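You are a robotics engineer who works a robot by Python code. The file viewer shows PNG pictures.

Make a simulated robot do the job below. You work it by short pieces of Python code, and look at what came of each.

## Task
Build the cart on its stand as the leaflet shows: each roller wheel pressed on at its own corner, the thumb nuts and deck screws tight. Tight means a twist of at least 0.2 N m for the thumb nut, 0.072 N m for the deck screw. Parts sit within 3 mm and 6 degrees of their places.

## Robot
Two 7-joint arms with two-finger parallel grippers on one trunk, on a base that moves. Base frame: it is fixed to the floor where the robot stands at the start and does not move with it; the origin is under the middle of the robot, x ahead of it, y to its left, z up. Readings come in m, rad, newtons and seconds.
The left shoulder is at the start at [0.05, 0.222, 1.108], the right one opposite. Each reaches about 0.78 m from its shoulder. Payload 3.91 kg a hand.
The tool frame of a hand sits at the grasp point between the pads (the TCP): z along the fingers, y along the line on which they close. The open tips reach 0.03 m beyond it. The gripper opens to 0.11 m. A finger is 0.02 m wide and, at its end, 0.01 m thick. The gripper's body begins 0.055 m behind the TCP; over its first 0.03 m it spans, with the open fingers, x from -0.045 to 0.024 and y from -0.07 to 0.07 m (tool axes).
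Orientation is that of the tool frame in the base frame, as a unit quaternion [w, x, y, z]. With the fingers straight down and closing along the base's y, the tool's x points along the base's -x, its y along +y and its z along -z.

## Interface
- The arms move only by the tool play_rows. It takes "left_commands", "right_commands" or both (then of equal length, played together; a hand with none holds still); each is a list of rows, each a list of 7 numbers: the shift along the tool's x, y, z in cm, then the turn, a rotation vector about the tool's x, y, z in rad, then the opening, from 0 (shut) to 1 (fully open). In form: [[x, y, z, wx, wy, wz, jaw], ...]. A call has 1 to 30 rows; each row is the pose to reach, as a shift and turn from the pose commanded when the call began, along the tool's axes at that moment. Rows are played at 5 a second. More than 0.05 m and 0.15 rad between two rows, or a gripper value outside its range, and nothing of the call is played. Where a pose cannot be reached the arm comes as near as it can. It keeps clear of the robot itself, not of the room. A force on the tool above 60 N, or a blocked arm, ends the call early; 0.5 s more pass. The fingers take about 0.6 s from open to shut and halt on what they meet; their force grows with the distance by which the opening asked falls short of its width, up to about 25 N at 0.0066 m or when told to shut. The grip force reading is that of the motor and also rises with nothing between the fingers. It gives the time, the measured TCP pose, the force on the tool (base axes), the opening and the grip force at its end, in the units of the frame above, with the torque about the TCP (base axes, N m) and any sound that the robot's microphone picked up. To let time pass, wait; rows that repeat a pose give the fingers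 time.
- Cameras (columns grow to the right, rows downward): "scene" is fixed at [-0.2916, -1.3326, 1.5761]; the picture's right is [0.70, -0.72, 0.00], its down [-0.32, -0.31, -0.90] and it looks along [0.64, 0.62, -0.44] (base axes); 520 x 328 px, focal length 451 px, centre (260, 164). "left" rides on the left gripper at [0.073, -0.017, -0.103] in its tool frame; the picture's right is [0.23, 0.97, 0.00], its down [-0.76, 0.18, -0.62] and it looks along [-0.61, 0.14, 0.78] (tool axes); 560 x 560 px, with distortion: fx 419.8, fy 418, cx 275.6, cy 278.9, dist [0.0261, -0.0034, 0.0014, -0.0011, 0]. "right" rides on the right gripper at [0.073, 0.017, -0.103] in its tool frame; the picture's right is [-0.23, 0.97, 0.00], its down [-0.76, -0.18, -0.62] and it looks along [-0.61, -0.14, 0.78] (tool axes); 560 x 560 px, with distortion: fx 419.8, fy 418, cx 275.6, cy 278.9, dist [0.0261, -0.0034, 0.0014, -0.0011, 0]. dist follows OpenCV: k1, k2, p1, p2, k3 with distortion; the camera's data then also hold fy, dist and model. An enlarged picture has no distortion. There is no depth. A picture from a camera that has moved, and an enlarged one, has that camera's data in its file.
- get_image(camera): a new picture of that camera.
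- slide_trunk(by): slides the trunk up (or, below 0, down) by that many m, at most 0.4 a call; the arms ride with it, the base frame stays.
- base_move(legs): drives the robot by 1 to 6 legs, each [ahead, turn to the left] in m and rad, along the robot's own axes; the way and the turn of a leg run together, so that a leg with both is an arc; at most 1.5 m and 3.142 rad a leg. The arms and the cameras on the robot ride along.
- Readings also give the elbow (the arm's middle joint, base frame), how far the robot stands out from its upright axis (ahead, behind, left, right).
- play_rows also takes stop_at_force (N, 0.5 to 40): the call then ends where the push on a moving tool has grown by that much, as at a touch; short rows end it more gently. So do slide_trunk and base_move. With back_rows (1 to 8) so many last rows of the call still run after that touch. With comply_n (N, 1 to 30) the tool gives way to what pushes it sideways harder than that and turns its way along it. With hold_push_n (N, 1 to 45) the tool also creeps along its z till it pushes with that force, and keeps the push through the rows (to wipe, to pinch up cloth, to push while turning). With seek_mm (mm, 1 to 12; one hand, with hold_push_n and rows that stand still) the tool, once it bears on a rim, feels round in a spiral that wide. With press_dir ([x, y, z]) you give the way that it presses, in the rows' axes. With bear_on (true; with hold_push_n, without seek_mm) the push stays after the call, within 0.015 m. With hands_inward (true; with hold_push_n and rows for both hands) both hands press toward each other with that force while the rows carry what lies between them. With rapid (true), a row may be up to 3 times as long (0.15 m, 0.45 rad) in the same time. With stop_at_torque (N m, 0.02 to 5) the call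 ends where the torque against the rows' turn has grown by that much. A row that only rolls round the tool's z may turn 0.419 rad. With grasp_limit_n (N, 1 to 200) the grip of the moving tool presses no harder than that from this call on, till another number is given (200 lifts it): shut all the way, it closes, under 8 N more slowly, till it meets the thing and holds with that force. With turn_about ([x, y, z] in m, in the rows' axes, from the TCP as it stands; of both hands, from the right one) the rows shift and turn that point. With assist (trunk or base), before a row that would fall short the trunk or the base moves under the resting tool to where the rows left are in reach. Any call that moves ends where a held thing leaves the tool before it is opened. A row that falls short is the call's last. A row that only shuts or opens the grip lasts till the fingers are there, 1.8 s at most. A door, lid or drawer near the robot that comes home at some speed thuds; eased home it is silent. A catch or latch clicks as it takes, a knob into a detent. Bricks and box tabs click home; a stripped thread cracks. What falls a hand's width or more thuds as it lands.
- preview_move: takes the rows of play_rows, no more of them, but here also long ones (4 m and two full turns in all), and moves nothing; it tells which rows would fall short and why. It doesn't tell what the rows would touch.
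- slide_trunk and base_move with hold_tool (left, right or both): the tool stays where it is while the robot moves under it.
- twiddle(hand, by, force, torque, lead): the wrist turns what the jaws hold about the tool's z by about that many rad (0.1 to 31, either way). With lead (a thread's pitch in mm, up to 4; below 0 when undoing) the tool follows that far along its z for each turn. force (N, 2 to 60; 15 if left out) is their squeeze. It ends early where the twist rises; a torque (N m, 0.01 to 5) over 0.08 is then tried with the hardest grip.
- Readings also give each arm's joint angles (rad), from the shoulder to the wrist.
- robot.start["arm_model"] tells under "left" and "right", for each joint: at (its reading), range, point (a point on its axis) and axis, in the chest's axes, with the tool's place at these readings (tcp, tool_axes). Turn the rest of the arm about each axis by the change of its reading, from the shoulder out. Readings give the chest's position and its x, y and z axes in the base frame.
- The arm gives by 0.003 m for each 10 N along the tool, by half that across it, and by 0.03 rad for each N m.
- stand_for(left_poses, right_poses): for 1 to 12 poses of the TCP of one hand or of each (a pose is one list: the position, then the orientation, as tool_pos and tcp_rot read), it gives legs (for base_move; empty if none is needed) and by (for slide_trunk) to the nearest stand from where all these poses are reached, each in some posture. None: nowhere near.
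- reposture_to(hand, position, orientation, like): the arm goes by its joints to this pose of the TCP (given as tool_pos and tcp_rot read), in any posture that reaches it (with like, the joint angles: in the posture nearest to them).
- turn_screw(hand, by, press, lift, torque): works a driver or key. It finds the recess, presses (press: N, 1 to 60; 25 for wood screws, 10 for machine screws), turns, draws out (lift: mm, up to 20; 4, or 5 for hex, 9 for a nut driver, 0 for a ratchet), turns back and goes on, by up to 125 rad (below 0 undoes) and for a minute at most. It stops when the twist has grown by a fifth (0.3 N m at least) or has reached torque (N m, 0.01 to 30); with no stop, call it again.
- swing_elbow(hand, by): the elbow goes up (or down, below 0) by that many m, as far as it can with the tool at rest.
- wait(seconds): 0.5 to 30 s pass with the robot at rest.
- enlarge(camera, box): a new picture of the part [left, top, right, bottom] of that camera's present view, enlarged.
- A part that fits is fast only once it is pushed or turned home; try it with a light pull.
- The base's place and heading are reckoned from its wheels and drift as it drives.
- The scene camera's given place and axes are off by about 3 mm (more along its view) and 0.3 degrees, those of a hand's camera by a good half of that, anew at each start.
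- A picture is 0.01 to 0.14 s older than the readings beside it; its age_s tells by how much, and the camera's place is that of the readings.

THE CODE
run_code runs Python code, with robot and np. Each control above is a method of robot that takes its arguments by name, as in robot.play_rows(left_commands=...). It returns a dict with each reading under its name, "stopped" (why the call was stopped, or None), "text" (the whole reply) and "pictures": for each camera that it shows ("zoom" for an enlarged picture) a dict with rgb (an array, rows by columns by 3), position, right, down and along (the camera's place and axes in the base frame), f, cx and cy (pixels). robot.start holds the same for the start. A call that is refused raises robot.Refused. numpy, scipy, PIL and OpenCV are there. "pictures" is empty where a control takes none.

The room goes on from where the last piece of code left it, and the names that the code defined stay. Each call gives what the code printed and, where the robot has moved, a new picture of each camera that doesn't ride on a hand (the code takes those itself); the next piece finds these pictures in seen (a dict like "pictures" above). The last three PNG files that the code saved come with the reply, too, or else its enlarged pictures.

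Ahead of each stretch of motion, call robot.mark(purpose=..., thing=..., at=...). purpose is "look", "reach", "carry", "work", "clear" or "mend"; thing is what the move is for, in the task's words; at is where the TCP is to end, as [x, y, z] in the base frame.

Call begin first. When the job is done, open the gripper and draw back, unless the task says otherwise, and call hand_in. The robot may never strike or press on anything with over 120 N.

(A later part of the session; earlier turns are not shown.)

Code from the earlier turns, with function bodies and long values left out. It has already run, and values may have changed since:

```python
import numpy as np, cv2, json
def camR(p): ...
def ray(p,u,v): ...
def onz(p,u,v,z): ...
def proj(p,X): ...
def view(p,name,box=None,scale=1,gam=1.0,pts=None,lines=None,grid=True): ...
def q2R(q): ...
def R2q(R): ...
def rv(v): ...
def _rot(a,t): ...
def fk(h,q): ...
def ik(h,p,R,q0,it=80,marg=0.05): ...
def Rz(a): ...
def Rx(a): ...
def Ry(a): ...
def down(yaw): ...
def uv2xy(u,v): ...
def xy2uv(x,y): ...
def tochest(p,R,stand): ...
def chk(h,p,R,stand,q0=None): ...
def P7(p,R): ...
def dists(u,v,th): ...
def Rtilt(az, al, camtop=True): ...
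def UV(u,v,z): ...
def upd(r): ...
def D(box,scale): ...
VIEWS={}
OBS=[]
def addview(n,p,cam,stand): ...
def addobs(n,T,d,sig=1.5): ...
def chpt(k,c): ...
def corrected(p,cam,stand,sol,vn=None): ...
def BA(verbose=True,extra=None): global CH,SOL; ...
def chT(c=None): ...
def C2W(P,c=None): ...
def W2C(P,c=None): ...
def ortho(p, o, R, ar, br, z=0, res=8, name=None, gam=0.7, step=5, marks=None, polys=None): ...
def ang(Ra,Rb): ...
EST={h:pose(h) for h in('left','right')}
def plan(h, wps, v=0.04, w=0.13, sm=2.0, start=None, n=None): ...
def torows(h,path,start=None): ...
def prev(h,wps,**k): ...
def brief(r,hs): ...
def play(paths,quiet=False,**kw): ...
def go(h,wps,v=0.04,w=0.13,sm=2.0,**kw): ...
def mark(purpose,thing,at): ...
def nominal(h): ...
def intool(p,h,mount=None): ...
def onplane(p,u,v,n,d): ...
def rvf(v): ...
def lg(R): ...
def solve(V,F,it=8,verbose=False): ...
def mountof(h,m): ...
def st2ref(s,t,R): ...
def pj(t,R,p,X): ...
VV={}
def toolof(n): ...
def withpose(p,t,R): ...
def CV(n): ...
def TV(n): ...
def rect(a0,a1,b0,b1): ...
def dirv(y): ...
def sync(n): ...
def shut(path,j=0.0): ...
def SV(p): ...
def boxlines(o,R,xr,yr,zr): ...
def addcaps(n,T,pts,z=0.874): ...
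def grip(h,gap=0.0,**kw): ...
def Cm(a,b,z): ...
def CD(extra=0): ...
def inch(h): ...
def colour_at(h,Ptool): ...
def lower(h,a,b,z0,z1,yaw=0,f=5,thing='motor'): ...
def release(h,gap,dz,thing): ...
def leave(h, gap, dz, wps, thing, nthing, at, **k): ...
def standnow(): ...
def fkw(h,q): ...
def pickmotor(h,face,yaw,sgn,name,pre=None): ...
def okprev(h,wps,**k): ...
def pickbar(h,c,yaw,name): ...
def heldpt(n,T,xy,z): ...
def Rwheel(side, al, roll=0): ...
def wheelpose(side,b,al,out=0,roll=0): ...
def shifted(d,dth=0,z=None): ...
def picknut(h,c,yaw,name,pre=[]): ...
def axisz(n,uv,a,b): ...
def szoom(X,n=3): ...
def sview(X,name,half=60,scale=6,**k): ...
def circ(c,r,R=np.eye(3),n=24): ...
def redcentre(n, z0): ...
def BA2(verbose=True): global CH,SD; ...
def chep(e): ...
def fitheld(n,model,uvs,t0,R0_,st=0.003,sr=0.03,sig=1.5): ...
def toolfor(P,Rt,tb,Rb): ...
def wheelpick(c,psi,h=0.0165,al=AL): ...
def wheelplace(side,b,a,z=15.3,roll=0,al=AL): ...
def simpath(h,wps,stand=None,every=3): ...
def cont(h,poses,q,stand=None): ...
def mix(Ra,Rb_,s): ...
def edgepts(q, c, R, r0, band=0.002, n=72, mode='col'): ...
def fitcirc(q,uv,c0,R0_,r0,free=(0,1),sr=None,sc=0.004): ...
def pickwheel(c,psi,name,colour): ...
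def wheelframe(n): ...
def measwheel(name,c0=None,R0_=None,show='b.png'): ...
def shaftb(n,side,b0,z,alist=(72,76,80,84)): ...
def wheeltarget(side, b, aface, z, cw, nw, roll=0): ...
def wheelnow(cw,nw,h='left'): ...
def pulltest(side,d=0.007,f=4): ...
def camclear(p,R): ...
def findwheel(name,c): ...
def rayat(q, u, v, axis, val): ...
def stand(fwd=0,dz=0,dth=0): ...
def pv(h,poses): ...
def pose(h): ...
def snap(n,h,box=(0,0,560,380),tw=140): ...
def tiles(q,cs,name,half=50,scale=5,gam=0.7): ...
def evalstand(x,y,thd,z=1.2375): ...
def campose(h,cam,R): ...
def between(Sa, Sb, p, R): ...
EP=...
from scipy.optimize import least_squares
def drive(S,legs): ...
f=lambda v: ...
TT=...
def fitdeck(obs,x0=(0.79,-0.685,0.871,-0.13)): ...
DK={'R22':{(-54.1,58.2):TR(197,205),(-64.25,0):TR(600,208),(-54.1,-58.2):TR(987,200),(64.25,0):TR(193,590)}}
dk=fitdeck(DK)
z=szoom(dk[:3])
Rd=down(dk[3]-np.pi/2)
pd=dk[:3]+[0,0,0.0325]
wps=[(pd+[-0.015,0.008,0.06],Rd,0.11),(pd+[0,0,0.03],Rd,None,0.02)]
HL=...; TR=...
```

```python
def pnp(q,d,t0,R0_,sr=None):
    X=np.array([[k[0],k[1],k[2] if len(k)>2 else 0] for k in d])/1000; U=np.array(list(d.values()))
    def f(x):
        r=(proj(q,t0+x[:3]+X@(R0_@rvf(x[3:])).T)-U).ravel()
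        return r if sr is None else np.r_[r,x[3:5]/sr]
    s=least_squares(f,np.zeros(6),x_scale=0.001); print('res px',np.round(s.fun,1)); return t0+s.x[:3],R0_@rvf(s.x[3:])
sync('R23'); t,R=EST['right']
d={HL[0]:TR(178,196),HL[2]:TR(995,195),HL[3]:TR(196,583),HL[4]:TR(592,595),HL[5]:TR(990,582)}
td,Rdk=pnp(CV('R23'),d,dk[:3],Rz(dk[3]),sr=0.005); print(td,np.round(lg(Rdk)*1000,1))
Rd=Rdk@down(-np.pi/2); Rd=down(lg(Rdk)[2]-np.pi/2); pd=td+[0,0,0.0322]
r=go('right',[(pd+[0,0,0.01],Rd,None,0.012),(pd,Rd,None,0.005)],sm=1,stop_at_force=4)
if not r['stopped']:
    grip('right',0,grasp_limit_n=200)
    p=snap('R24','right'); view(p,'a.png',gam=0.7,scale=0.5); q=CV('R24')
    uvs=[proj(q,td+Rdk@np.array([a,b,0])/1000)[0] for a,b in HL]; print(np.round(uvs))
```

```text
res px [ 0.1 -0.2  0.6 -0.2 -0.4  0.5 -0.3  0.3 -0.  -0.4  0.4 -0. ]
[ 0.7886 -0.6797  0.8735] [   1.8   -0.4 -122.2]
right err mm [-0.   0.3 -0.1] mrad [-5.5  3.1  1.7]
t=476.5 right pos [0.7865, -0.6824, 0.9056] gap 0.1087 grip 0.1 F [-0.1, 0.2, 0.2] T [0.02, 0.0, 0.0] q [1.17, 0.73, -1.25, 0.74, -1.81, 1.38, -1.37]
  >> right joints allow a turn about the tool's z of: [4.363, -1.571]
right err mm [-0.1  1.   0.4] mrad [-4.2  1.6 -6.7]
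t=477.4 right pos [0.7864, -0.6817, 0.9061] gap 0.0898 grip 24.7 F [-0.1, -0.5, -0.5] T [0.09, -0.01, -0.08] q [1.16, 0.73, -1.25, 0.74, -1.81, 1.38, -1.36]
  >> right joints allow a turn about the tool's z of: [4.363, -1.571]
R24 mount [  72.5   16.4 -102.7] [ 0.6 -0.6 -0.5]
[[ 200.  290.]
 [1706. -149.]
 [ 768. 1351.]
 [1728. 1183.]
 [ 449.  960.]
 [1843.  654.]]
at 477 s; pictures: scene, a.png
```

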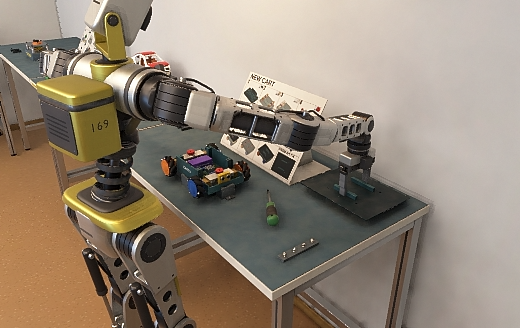

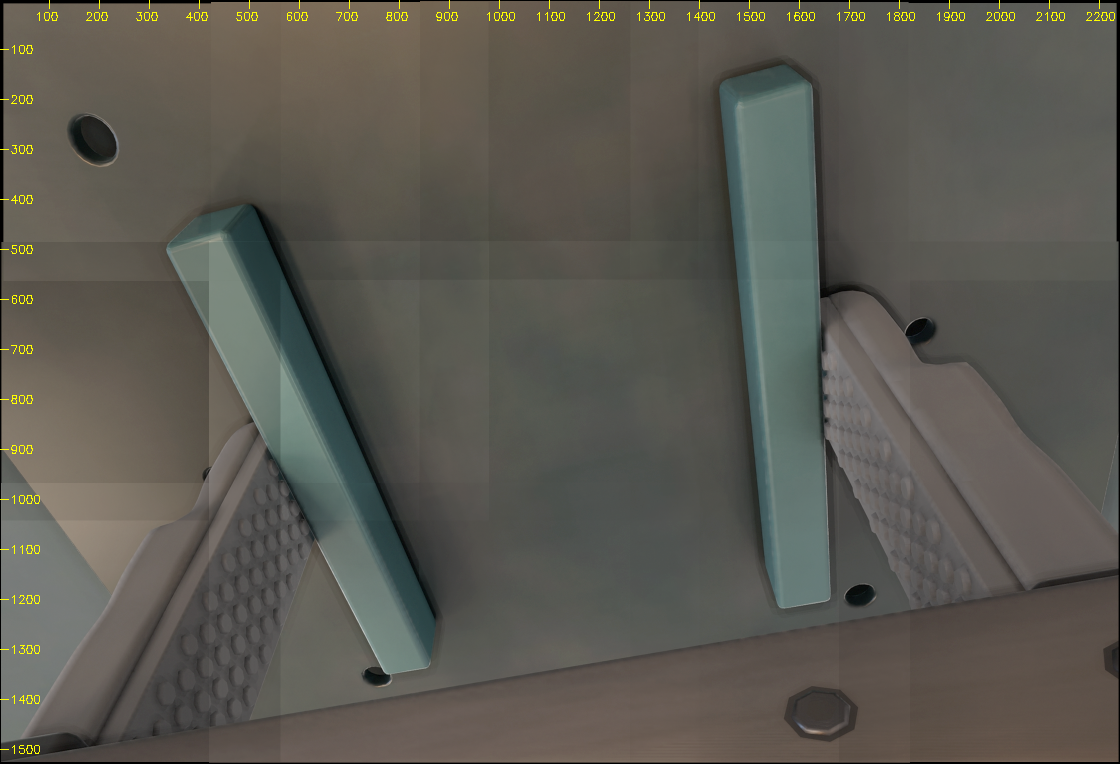

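```python
p0,R0=EST['right']; c=W2C(p0)*1000; print(c)
Rp=CD(-np.pi/2)
wps=[(p0+[0,0,0.012],R0,None,0.008),(p0+[0,0,0.05],R0,None,0.02),(Cm(150,c[1]+2,128),R0,None,0.035),(Cm(55,c[1]+25,135),Rp,None,0.035),(Cm(5,-130,135),Rp,None,0.035),(Cm(0,-15,125),Rp,None,0.025),(Cm(0,0,32+74),Rp,None,0.012)]
print([tuple(np.round(W2C(p)*1000).astype(int).tolist()) for p,R,_ in plan('right',wps)])
if okprev('right',wps):
    mark('carry','deck',Cm(0,0,92)); r=go('right',wps)
    p=snap('R25','right'); view(p,'a.png',gam=0.7,scale=0.5)
    p=snap('L66','left'); view(p,'b.png',gam=0.7,scale=0.5)
```

```text
[ 310.1642 -369.232    27.2218]
[(310, -369, 29), (310, -369, 36), (310, -369, 50), (307, -369, 68), (289, -369, 83), (257, -369, 94), (224, -368, 105), (191, -368, 115), (157, -366, 124), (124, -361, 130), (90, -353, 132), (63, -338, 134), (47, -311, 135), (39, -277, 135), (31, -243, 135), (24, -210, 135), (16, -176, 135), (9, -143, 135), (5, -114, 133), (3, -89, 131), (2, -64, 129), (1, -39, 127), (0, -19, 123), (0, -7, 115), (0, -2, 108), (0, 0, 106)]
26 rows: every row is in reach
right err mm [ 1.1  1.3 -0.5] mrad [ 1.6  4.2 -0.8]
t=483.0 right pos [0.5306, -0.2734, 0.984] gap 0.0898 grip 25.1 F [0.7, 0.0, -2.7] T [0.0, -0.01, 0.01] q [1.22, 0.29, -1.46, 1.96, -1.88, 1.7, 0.27]
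  >> right joints allow a turn about the tool's z of: [2.793, -3.316]
R25 mount [  73.6   17.6 -103.8] [1.2 0.1 0.3]
L66 mount [  72.1  -18.3 -104.4] [2.5 0.9 0.2]
at 483 s; pictures: scene, a.png, b.png
```

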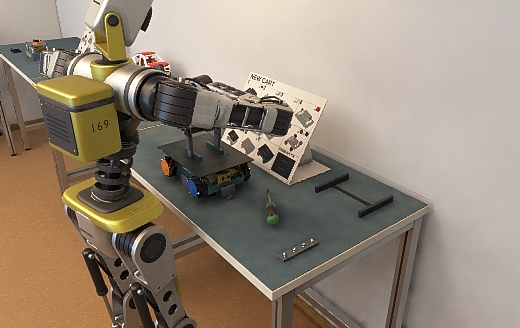

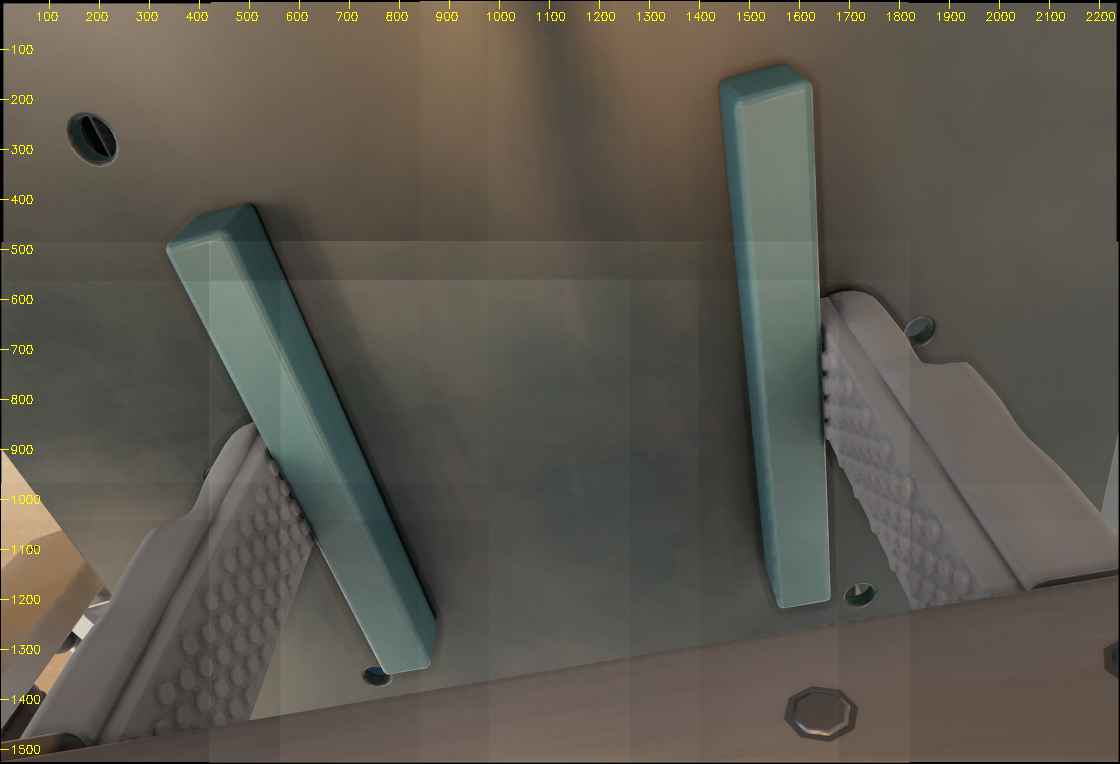

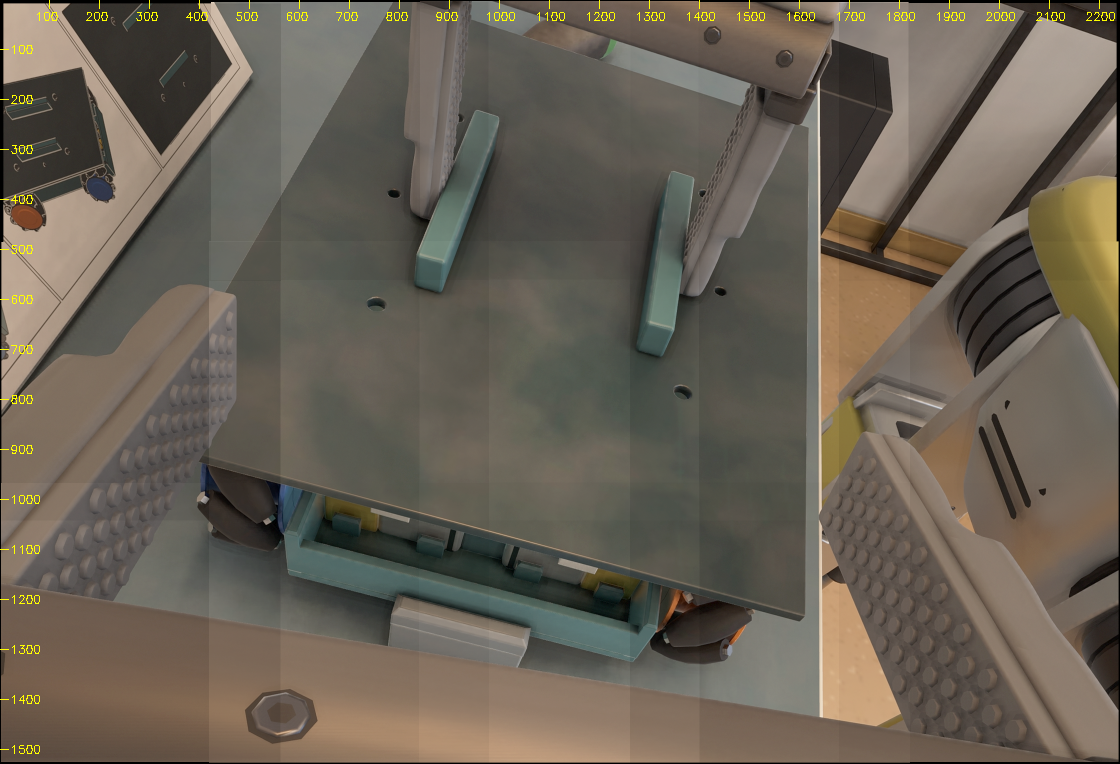

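```python
q=CV('L66')
TT=tiles(q,[(1366,786),(752,608),(1441,583),(787,387),(1607,1232),(405,912),(1616,256),(1266,1318),(578,1140)],'a.png',half=22,scale=9)
T2=tiles(q,[(500,143)],'b.png',half=33,scale=6)
TR=tiles(CV('R25'),[(185,280),(1720,1191),(1838,660),(755,1352)],'c.png',half=62,scale=4)
```

```text
at 483 s; pictures: a.png, b.png, c.png
```

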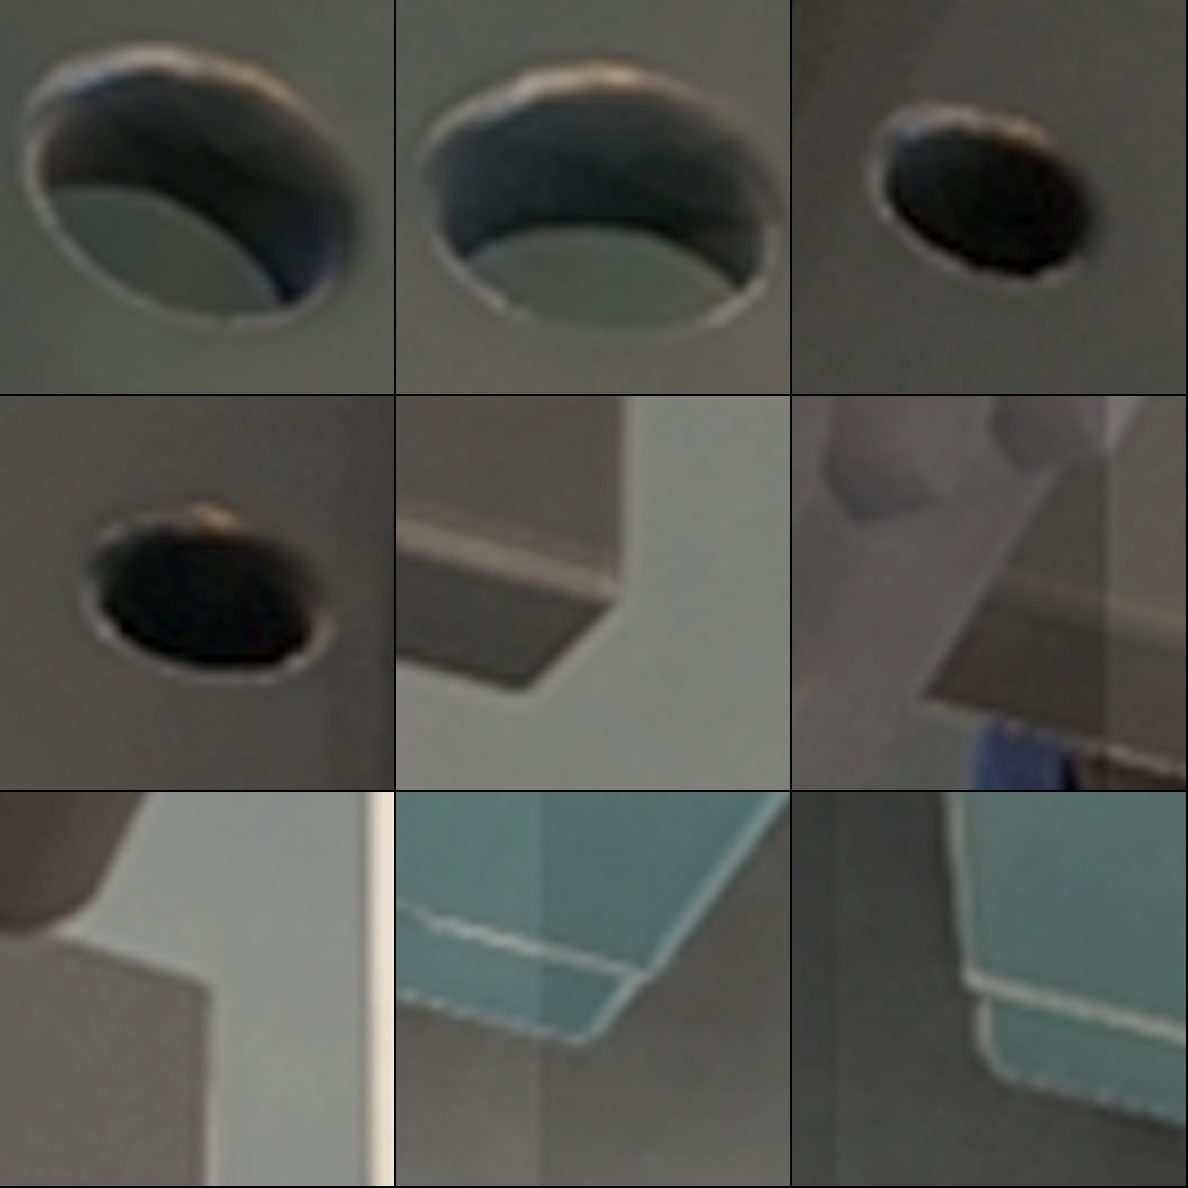

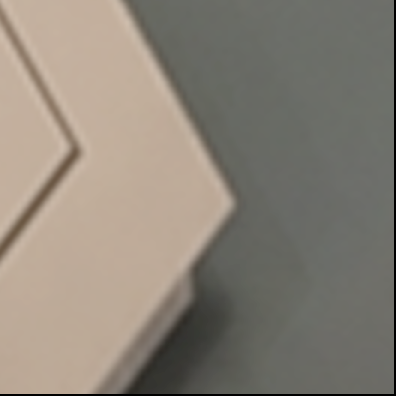

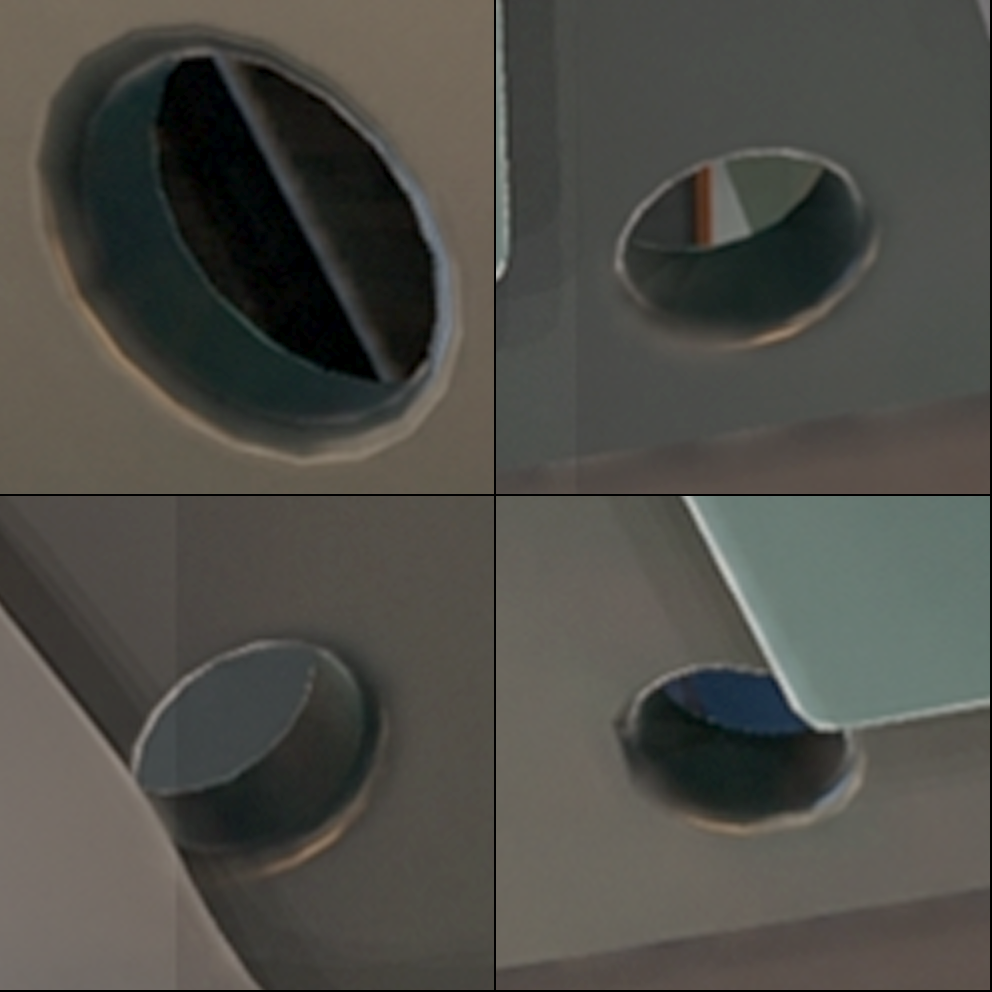

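```python
def shifted(n0,n1,pairs):
    # camera of view n1 = camera of n0 turned/shifted slightly so that static points match
    q0=CV(n0); X=np.array([x for x,_ in pairs]); U=np.array([u for _,u in pairs])
    def cam(x): return withpose(VIEWS[n1]['p'],np.array(q0['position'])+x[:3],rvf(x[3:])@camR(q0))
    s=least_squares(lambda x:np.r_[(proj(cam(x),X)-U).ravel()/0.4,x[:3]/0.001,x[3:]/0.0015],np.zeros(6),x_scale=0.001); print('cam shift',np.round(s.x*1000,2),np.round(s.fun[:-6]*0.4,1)); return cam(s.x)
q65=CV('L65'); o65={o[1]:o[2] for o in OBS if o[0]=='L65'}
XS={'cNL':onz(q65,*o65['cNL'],CH['z']),'cFL':onz(q65,*o65['cFL'],CH['z']),'leafR':onz(q65,*o65['leafR'],VV['PleafR'][2])}
q66=shifted('L65','L66',[(XS['cNL'],TT(590,1046)),(XS['cFL'],TT(990,1078)),(XS['leafR'],T2(236,203))])
dL={HL[0]:TT(193,186),HL[1]:TT(603,204),HL[4]:TT(985,196),HL[5]:TT(208,593)}
t1,R1=pnp(q66,dL,Cm(0,0,74),Rz(CH['yaw']),sr=0.002); print('left view',np.round(W2C(t1)*1000,2),np.round(lg(chT()[1].T@R1)*1000,1))
dR={HL[0]:TR(248,244),HL[3]:TR(747,248),HL[5]:TR(258,760),HL[2]:TR(740,746)}
t2,R2=pnp(CV('R25'),dR,Cm(0,0,74),Rz(CH['yaw']),sr=0.004); print('right view',np.round(W2C(t2)*1000,2),np.round(lg(chT()[1].T@R2)*1000,1))
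for k,uv in dL.items(): print(k,np.round(rayat(q66,*uv,2,W2C(t2)[2]*1000),2))
for uv in [(622,592),(213,987)]: print(np.round(rayat(q66,*TT(*uv),2,W2C(t1)[2]*1000),2))
print('posts in L65',[np.round(rayat(q65,*o65[k],2,64.06 if 'pin' in k else 57.02),2).tolist() for k in('postNL','postFL','postFR','postNR','pinN','pinF')])
```

```text
cam shift [-0.18 -0.05  0.06  0.88  0.25  0.17] [ 0.   0.1 -0.  -0.1 -0.   0.1]
res px [-0.8  0.7  0.7  0.7  0.3 -0.5 -0.2 -0.9  0.8  0.3]
left view [ 1.02 -1.51 73.8 ] [ 1.6  0.6 -3.2]
res px [ 0.3  0.  -0.6  1.1  0.  -1.1  0.1  0.3  1.9 -0.2]
right view [ 1.06  1.69 74.48] [ 7.8 -0.9 -3. ]
(-54.1, 58.2) [-52.86  57.23  74.48]
(54.1, 58.2) [55.3  57.05 74.48]
(-64.25, 0) [-62.99  -0.29  74.48]
(64.25, 0) [64.95 -0.55 74.48]
[-99.02 133.42  73.8 ]
[ -99.2  -134.34   73.8 ]
posts in L65 [[-54.09, 57.89, 57.02], [54.09, 57.74, 57.02], [53.97, -58.2, 57.02], [-54.14, -58.22, 57.02], [-63.96, -0.19, 64.06], [64.24, -0.31, 64.06]]
at 483 s; pictures: none, as the robot has not moved
```

```python
p0,R0=EST['right']; Q=chT()[1]
dp=Q@np.array([-1.0,0.8,0])/1000; R1=rvf(Q@np.array([-0.003,0,0.003]))@R0
r=go('right',[(p0+dp+[0,0,-0.004],R1,None,0.003),(p0+dp+[0,0,-0.017],R1,None,0.002)],sm=1,stop_at_force=4)
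print('deck top z',round(W2C(pose('right')[0])[2]*1000-32,1))
p=snap('L67','left'); view(p,'a.png',[300,100,1700,1400],gam=0.7,scale=0.8)
q=CV('L67'); TT=tiles(q,[proj(q66,Cm(a,b,60.5))[0] for a,b in [HL[0],HL[1],HL[4],HL[5]]],'b.png',half=33,scale=6)
```

```text
right err mm [0.7 0.9 8.3] mrad [ 6.1  5.1 -3.8]
STOPPED stopped in row 6 (right hand): the force on the tool changed by as much as was asked; the commanded pose now lies on the row's line, as far along as the tool got
t=484.7 right pos [0.5293, -0.2729, 0.9758] gap 0.0898 grip 24.9 F [-0.3, 0.7, -2.8] T [0.01, 0.01, 0.0] q [1.21, 0.29, -1.47, 1.95, -1.89, 1.69, 0.27]
  >> right joints allow a turn about the tool's z of: [2.793, -3.316] | stopped in row 6 (right hand): the force on the tool changed by as much as was asked; the commanded pose now lies on the row's line, as far along as the tool got
deck top z 65.3
L67 mount [  72.2  -18.3 -104.4] [2.4 0.8 0.3]
at 485 s; pictures: scene, a.png, b.png
```

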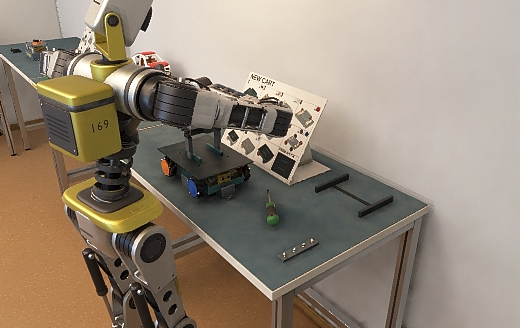

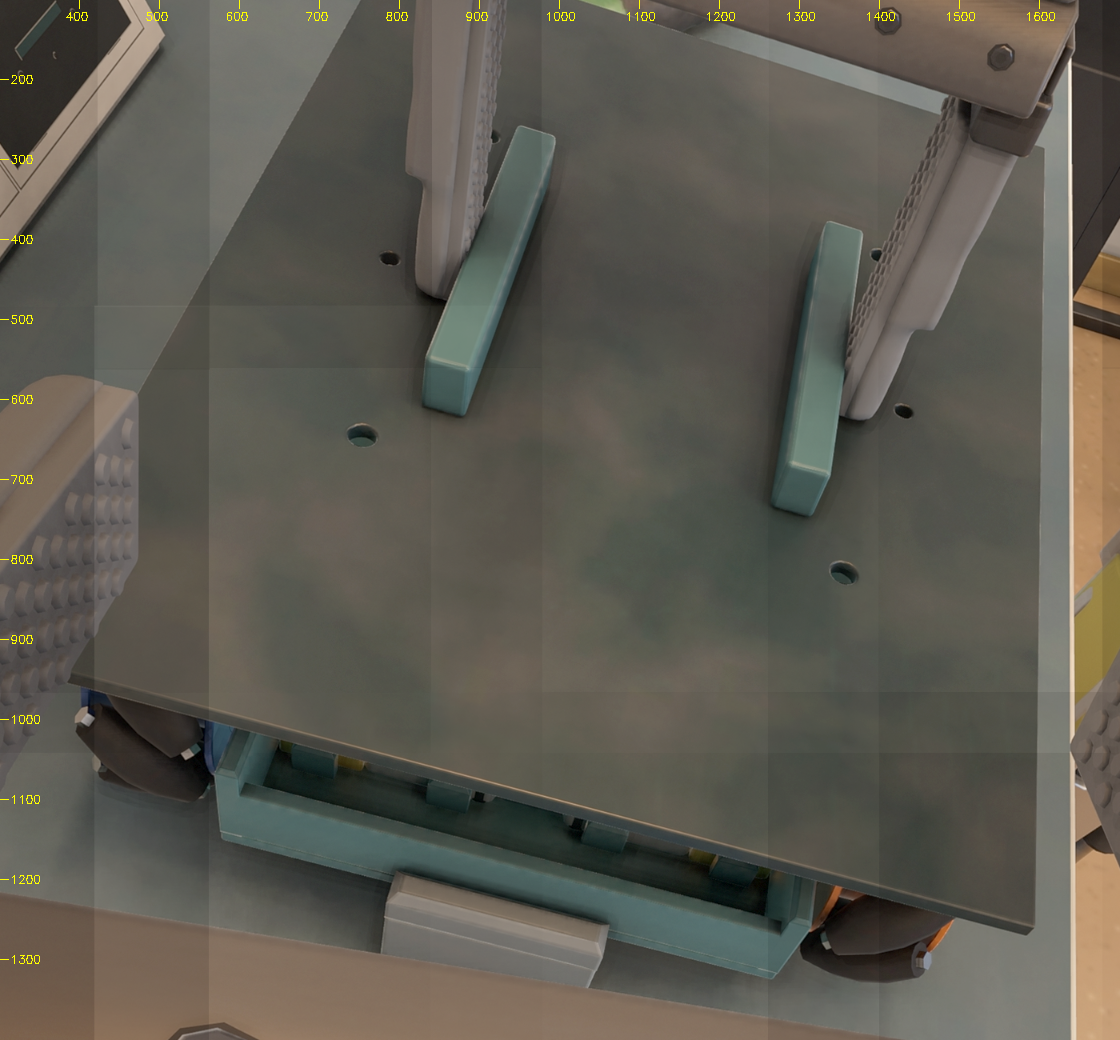

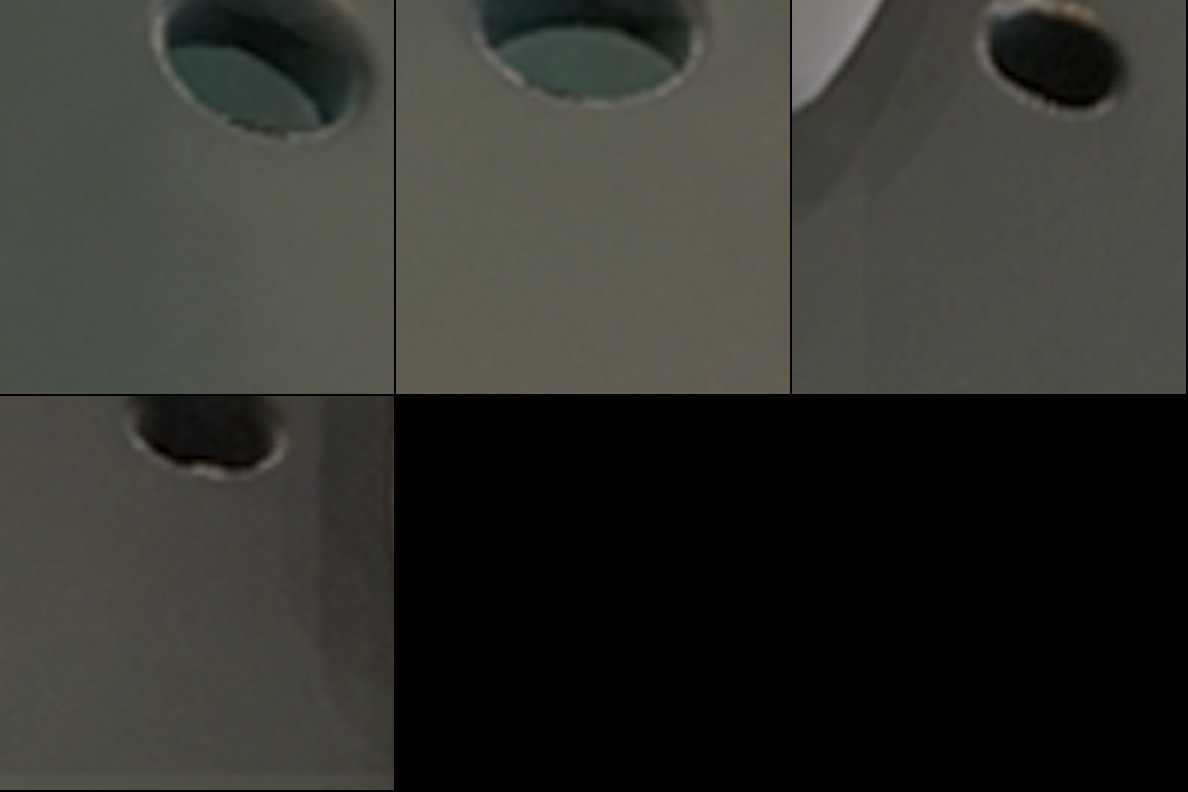

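```python
TT=tiles(q,[(1355,816),(752,645),(1430,614),(787,423),(1266,1318),(578,1140)],'a.png',half=22,scale=9)
T2=tiles(q,[(500,143)],'b.png',half=33,scale=6)
p=snap('R26','right'); TR=tiles(CV('R26'),[(185,280),(1720,1191),(1838,660),(755,1352)],'c.png',half=62,scale=4)
```

```text
R26 mount [  72.8   16.5 -105. ] [0.2 1.  2.5]
at 485 s; pictures: a.png, b.png, c.png
```

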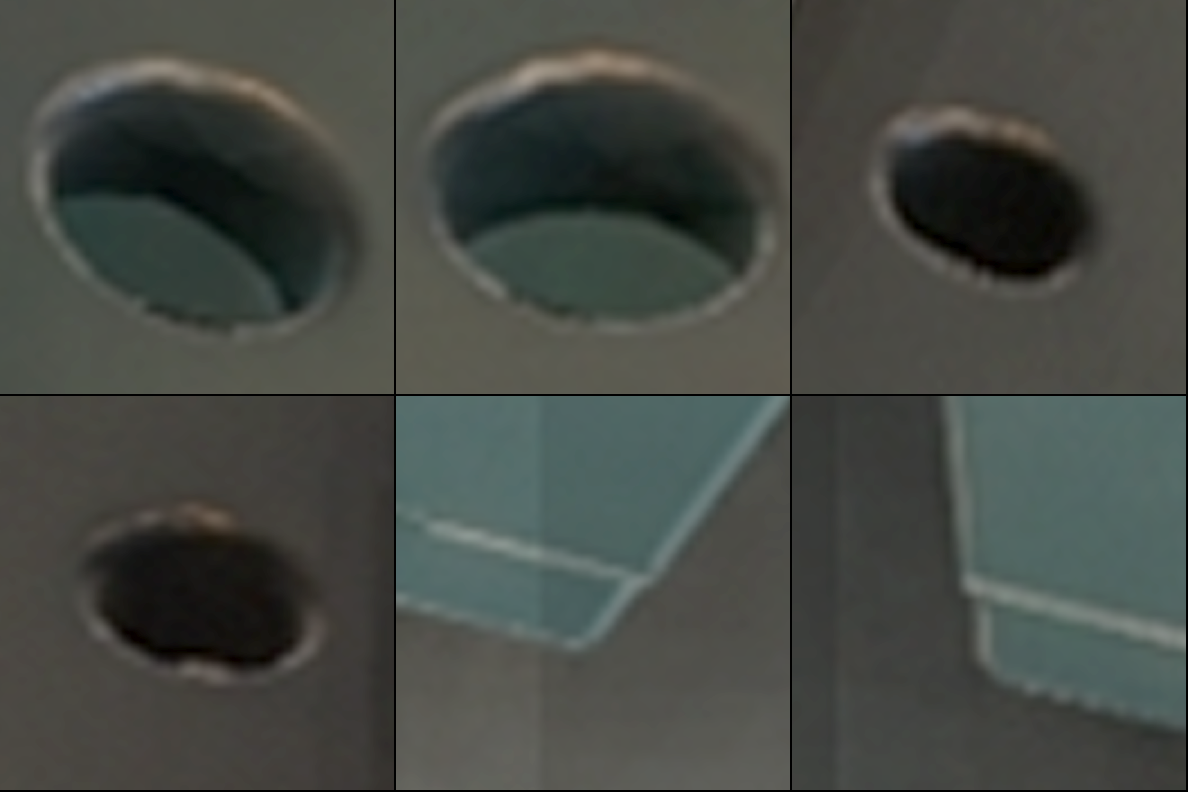

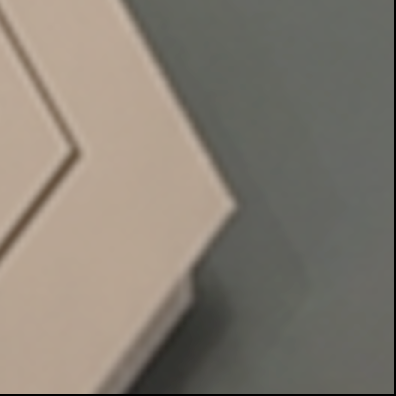

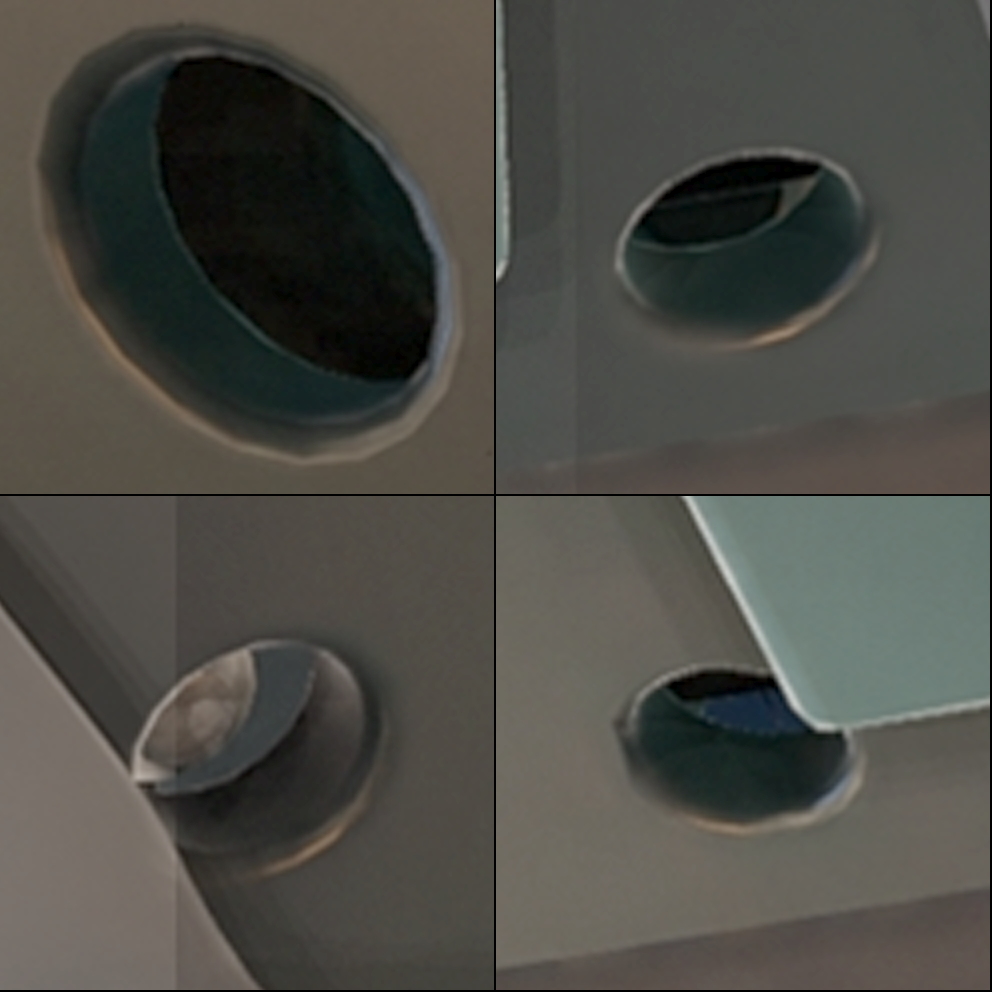

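```python
q67=shifted('L65','L67',[(XS['cNL'],TT(588,651)),(XS['cFL'],TT(989,683)),(XS['leafR'],T2(236,205))])
dL={HL[0]:TT(196,199),HL[1]:TT(603,190),HL[4]:TT(987,199),HL[5]:TT(203,594)}
t1,R1=pnp(q67,dL,Cm(0,0,65),Rz(CH['yaw']),sr=0.002); print('left view',np.round(W2C(t1)*1000,2),np.round(lg(chT()[1].T@R1)*1000,1))
q26=CV('R26'); t2,R2=pnp(q26,dR,Cm(0,0,65),Rz(CH['yaw']),sr=0.004); print('right view',np.round(W2C(t2)*1000,2),np.round(lg(chT()[1].T@R2)*1000,1))
def rayin(q,uv,t,R,z):
    o,r=ray(q,*uv); o=R.T@(o-t)*1000; r=R.T@r; return o+r*(z-o[2])/r[2]
for z in (-1,-1.5,-2,-2.5,-3): print(z,'right',np.round(rayin(q26,TR(200,712),t2,R2,z)[:2]-[64.25,0],2),'left F',np.round(rayin(q67,proj(q67,onz(q65,*o65['pinF'],Cm(0,0,64.06)[2]))[0],t1,R1,z)[:2]-rayin(q67,dL[HL[5]],t1,R1,0)[:2],2),'left N',np.round(rayin(q67,proj(q67,onz(q65,*o65['pinN'],Cm(0,0,64.06)[2]))[0],t1,R1,z)[:2]-rayin(q67,dL[HL[4]],t1,R1,0)[:2],2))
```

```text
cam shift [-0.21 -0.02  0.11  0.77  0.24  0.21] [ 0.   0.  -0.  -0.1 -0.   0.1]
res px [-0.7  0.5  0.7  0.8  0.2 -0.4 -0.2 -1.1  0.8  0.4]
left view [ 0.41 -0.38 67.01] [ 1.6  0.8 -3.2]
res px [ 0.3  0.  -0.5  1.1 -0.  -1.1  0.1  0.3  2.  -0.1]
right view [-0.82  1.6  66.91] [ 8.2 -0.6 -3.5]
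-1 right [-0.87  0.74] left F [-0.84  2.35] left N [0.45 2.35]
-1.5 right [-0.71  0.48] left F [-0.7   1.73] left N [0.3  1.72]
-2 right [-0.54  0.22] left F [-0.55  1.1 ] left N [0.15 1.1 ]
-2.5 right [-0.37 -0.04] left F [-0.41  0.48] left N [-0.    0.48]
-3 right [-0.21 -0.31] left F [-0.27 -0.14] left N [-0.16 -0.14]
at 485 s; pictures: none, as the robot has not moved
```

```python
p0,R0=EST['right']; dp=Q@np.array([-0.25,-0.1,0])/1000; R1=rvf(Q@np.array([-0.003,0,0.002]))@R0
mark('work','deck',Cm(0,0,92))
r=go('right',[(p0+dp+[0,0,-0.001],R1,None,0.0015),(p0+dp+[0,0,-0.011],R1,None,0.0015)],sm=1,stop_at_force=10)
p=snap('L68','left'); q=CV('L68'); view(p,'a.png',[300,100,1700,1400],gam=0.7,scale=0.8)
TT=tiles(q,[proj(q66,Cm(a,b,60.5))[0] for a,b in [HL[0],HL[1],HL[4],HL[5]]],'b.png',half=33,scale=6)
p=snap('R27','right'); TR=tiles(CV('R27'),[(185,280),(1720,1191),(1838,660),(755,1352)],'c.png',half=62,scale=4)
```

```text
right err mm [0.3 0.8 6.2] mrad [-7.  -1.2 -2. ]
STOPPED stopped in row 9 (right hand): the force on the tool changed by as much as was asked; the commanded pose now lies on the row's line, as far along as the tool got
t=487.0 right pos [0.5293, -0.2722, 0.971] gap 0.0898 grip 25.0 F [0.2, -0.6, -3.3] T [0.02, -0.06, 0.02] q [1.2, 0.29, -1.48, 1.95, -1.9, 1.69, 0.27]
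  >> right joints allow a turn about the tool's z of: [2.793, -3.316] | stopped in row 9 (right hand): the force on the tool changed by as much as was asked; the commanded pose now lies on the row's line, as far along as the tool got
L68 mount [  72.2  -18.3 -104.4] [2.5 1.1 0.4]
R27 mount [  70.8   16.1 -103.6] [ 1.7  0.6 -1.1]
at 487 s; pictures: scene, a.png, b.png, c.png
```

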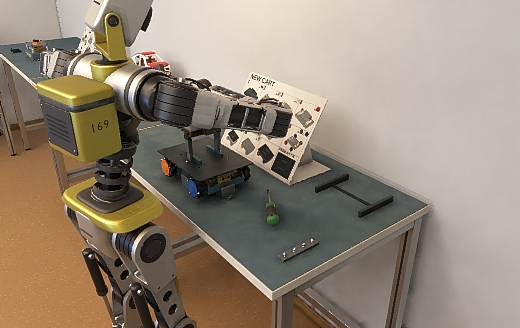

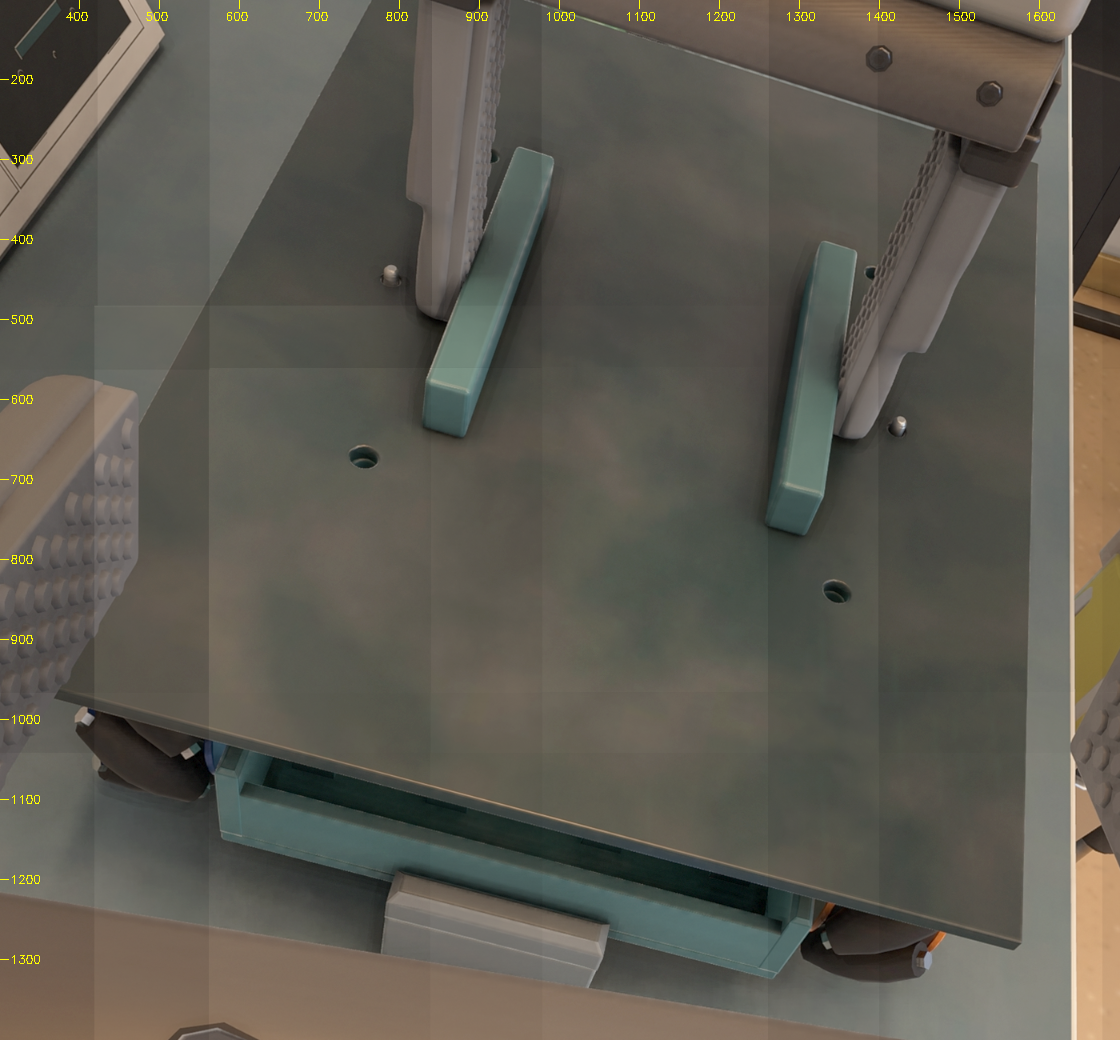

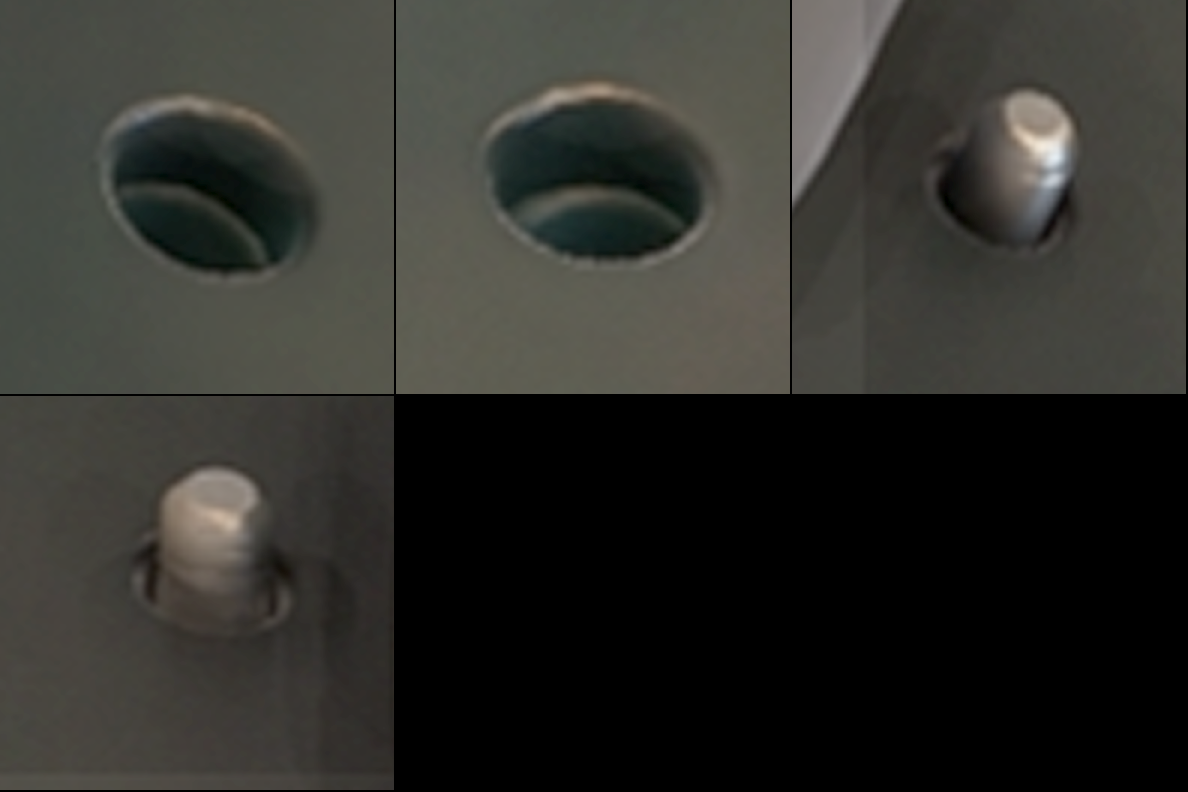

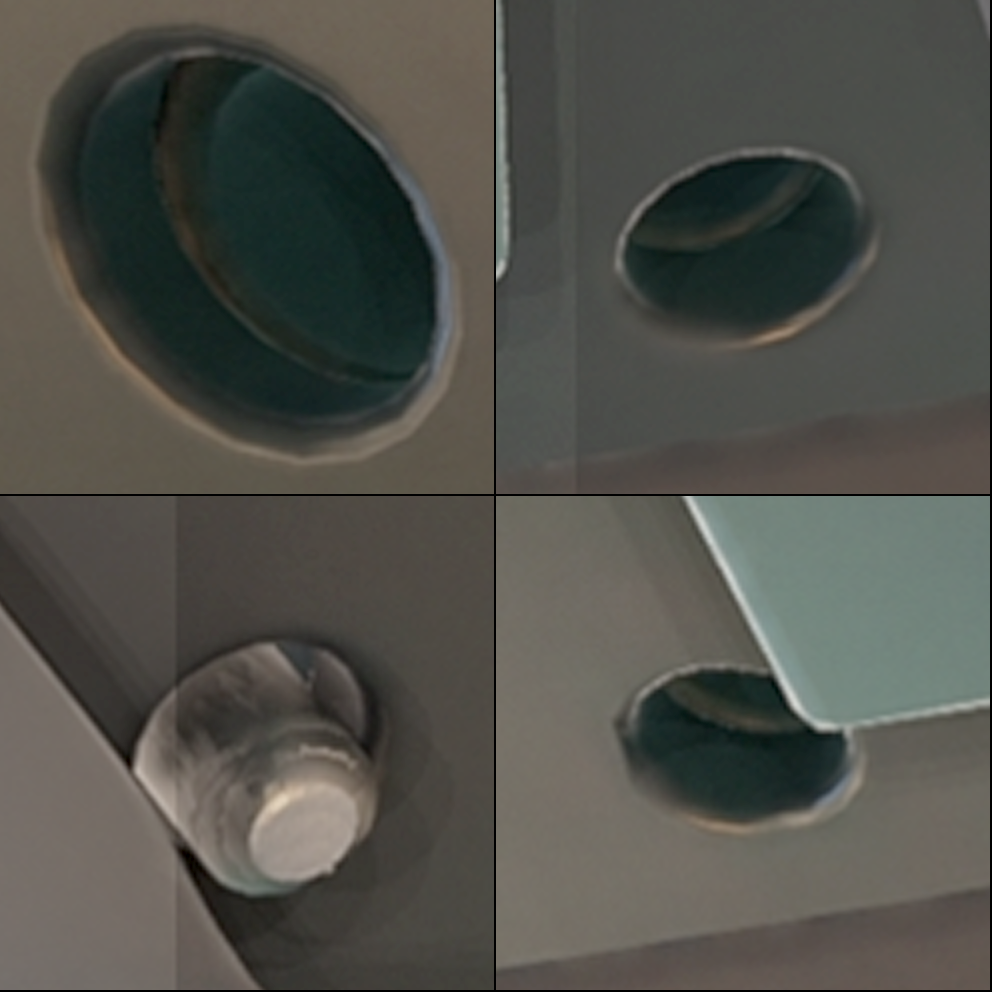

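```python
SP={k:VV['P'+k].copy() for k in('s1','s2','s3','s4')}; print(SP)
Rs=down(np.radians(-97)); ps=SP['s4']+[0,0,0.0245]; p0,R0=EST['right']
wps=[(p0+[0,0,0.04],None,None,0.025),(np.array([0.52,-0.45,1.01]),Rs,0.06),(ps+[0,0.03,0.07],Rs,0.024),(ps+[0,0,0.022],Rs,0.020,0.02)]
if okprev('right',wps):
    r=leave('right',0.097,0.04,wps[1:],'deck','deck screw',ps)
    p=snap('R28','right'); q=CV('R28'); view(p,'a.png',gam=0.7,scale=0.5)
    TR=tiles(q,[proj(q,SP[k])[0] for k in('s1','s2','s3','s4')],'b.png',half=100,scale=3)
    p=snap('L69','left'); view(p,'c.png',[300,0,1700,1400],gam=0.7,scale=0.7)
```

```text
{'s1': array([ 0.4096, -0.7348,  0.8643]), 's2': array([ 0.4413, -0.7384,  0.8648]), 's3': array([ 0.473 , -0.7426,  0.8647]), 's4': array([ 0.505 , -0.7466,  0.8645])}
18 rows: every row is in reach
right err mm [ 0.8  0.2 -1.9] mrad [-2.8  0.2  1.7]
t=491.6 right pos [0.5028, -0.7455, 0.9091] gap 0.0211 grip 0.1 F [-0.1, 0.1, 0.1] T [0.0, 0.02, 0.02] q [0.96, 1.74, -1.55, 1.98, -1.73, 1.0, -1.07]
  >> right joints allow a turn about the tool's z of: [4.014, -1.92]
R28 mount [  73.2   18.2 -103.7] [ 3.3 -0.1  0. ]
L69 mount [  72.   -18.1 -104.5] [ 4.2 -0.3 -2.4]
at 492 s; pictures: scene, a.png, b.png, c.png
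```

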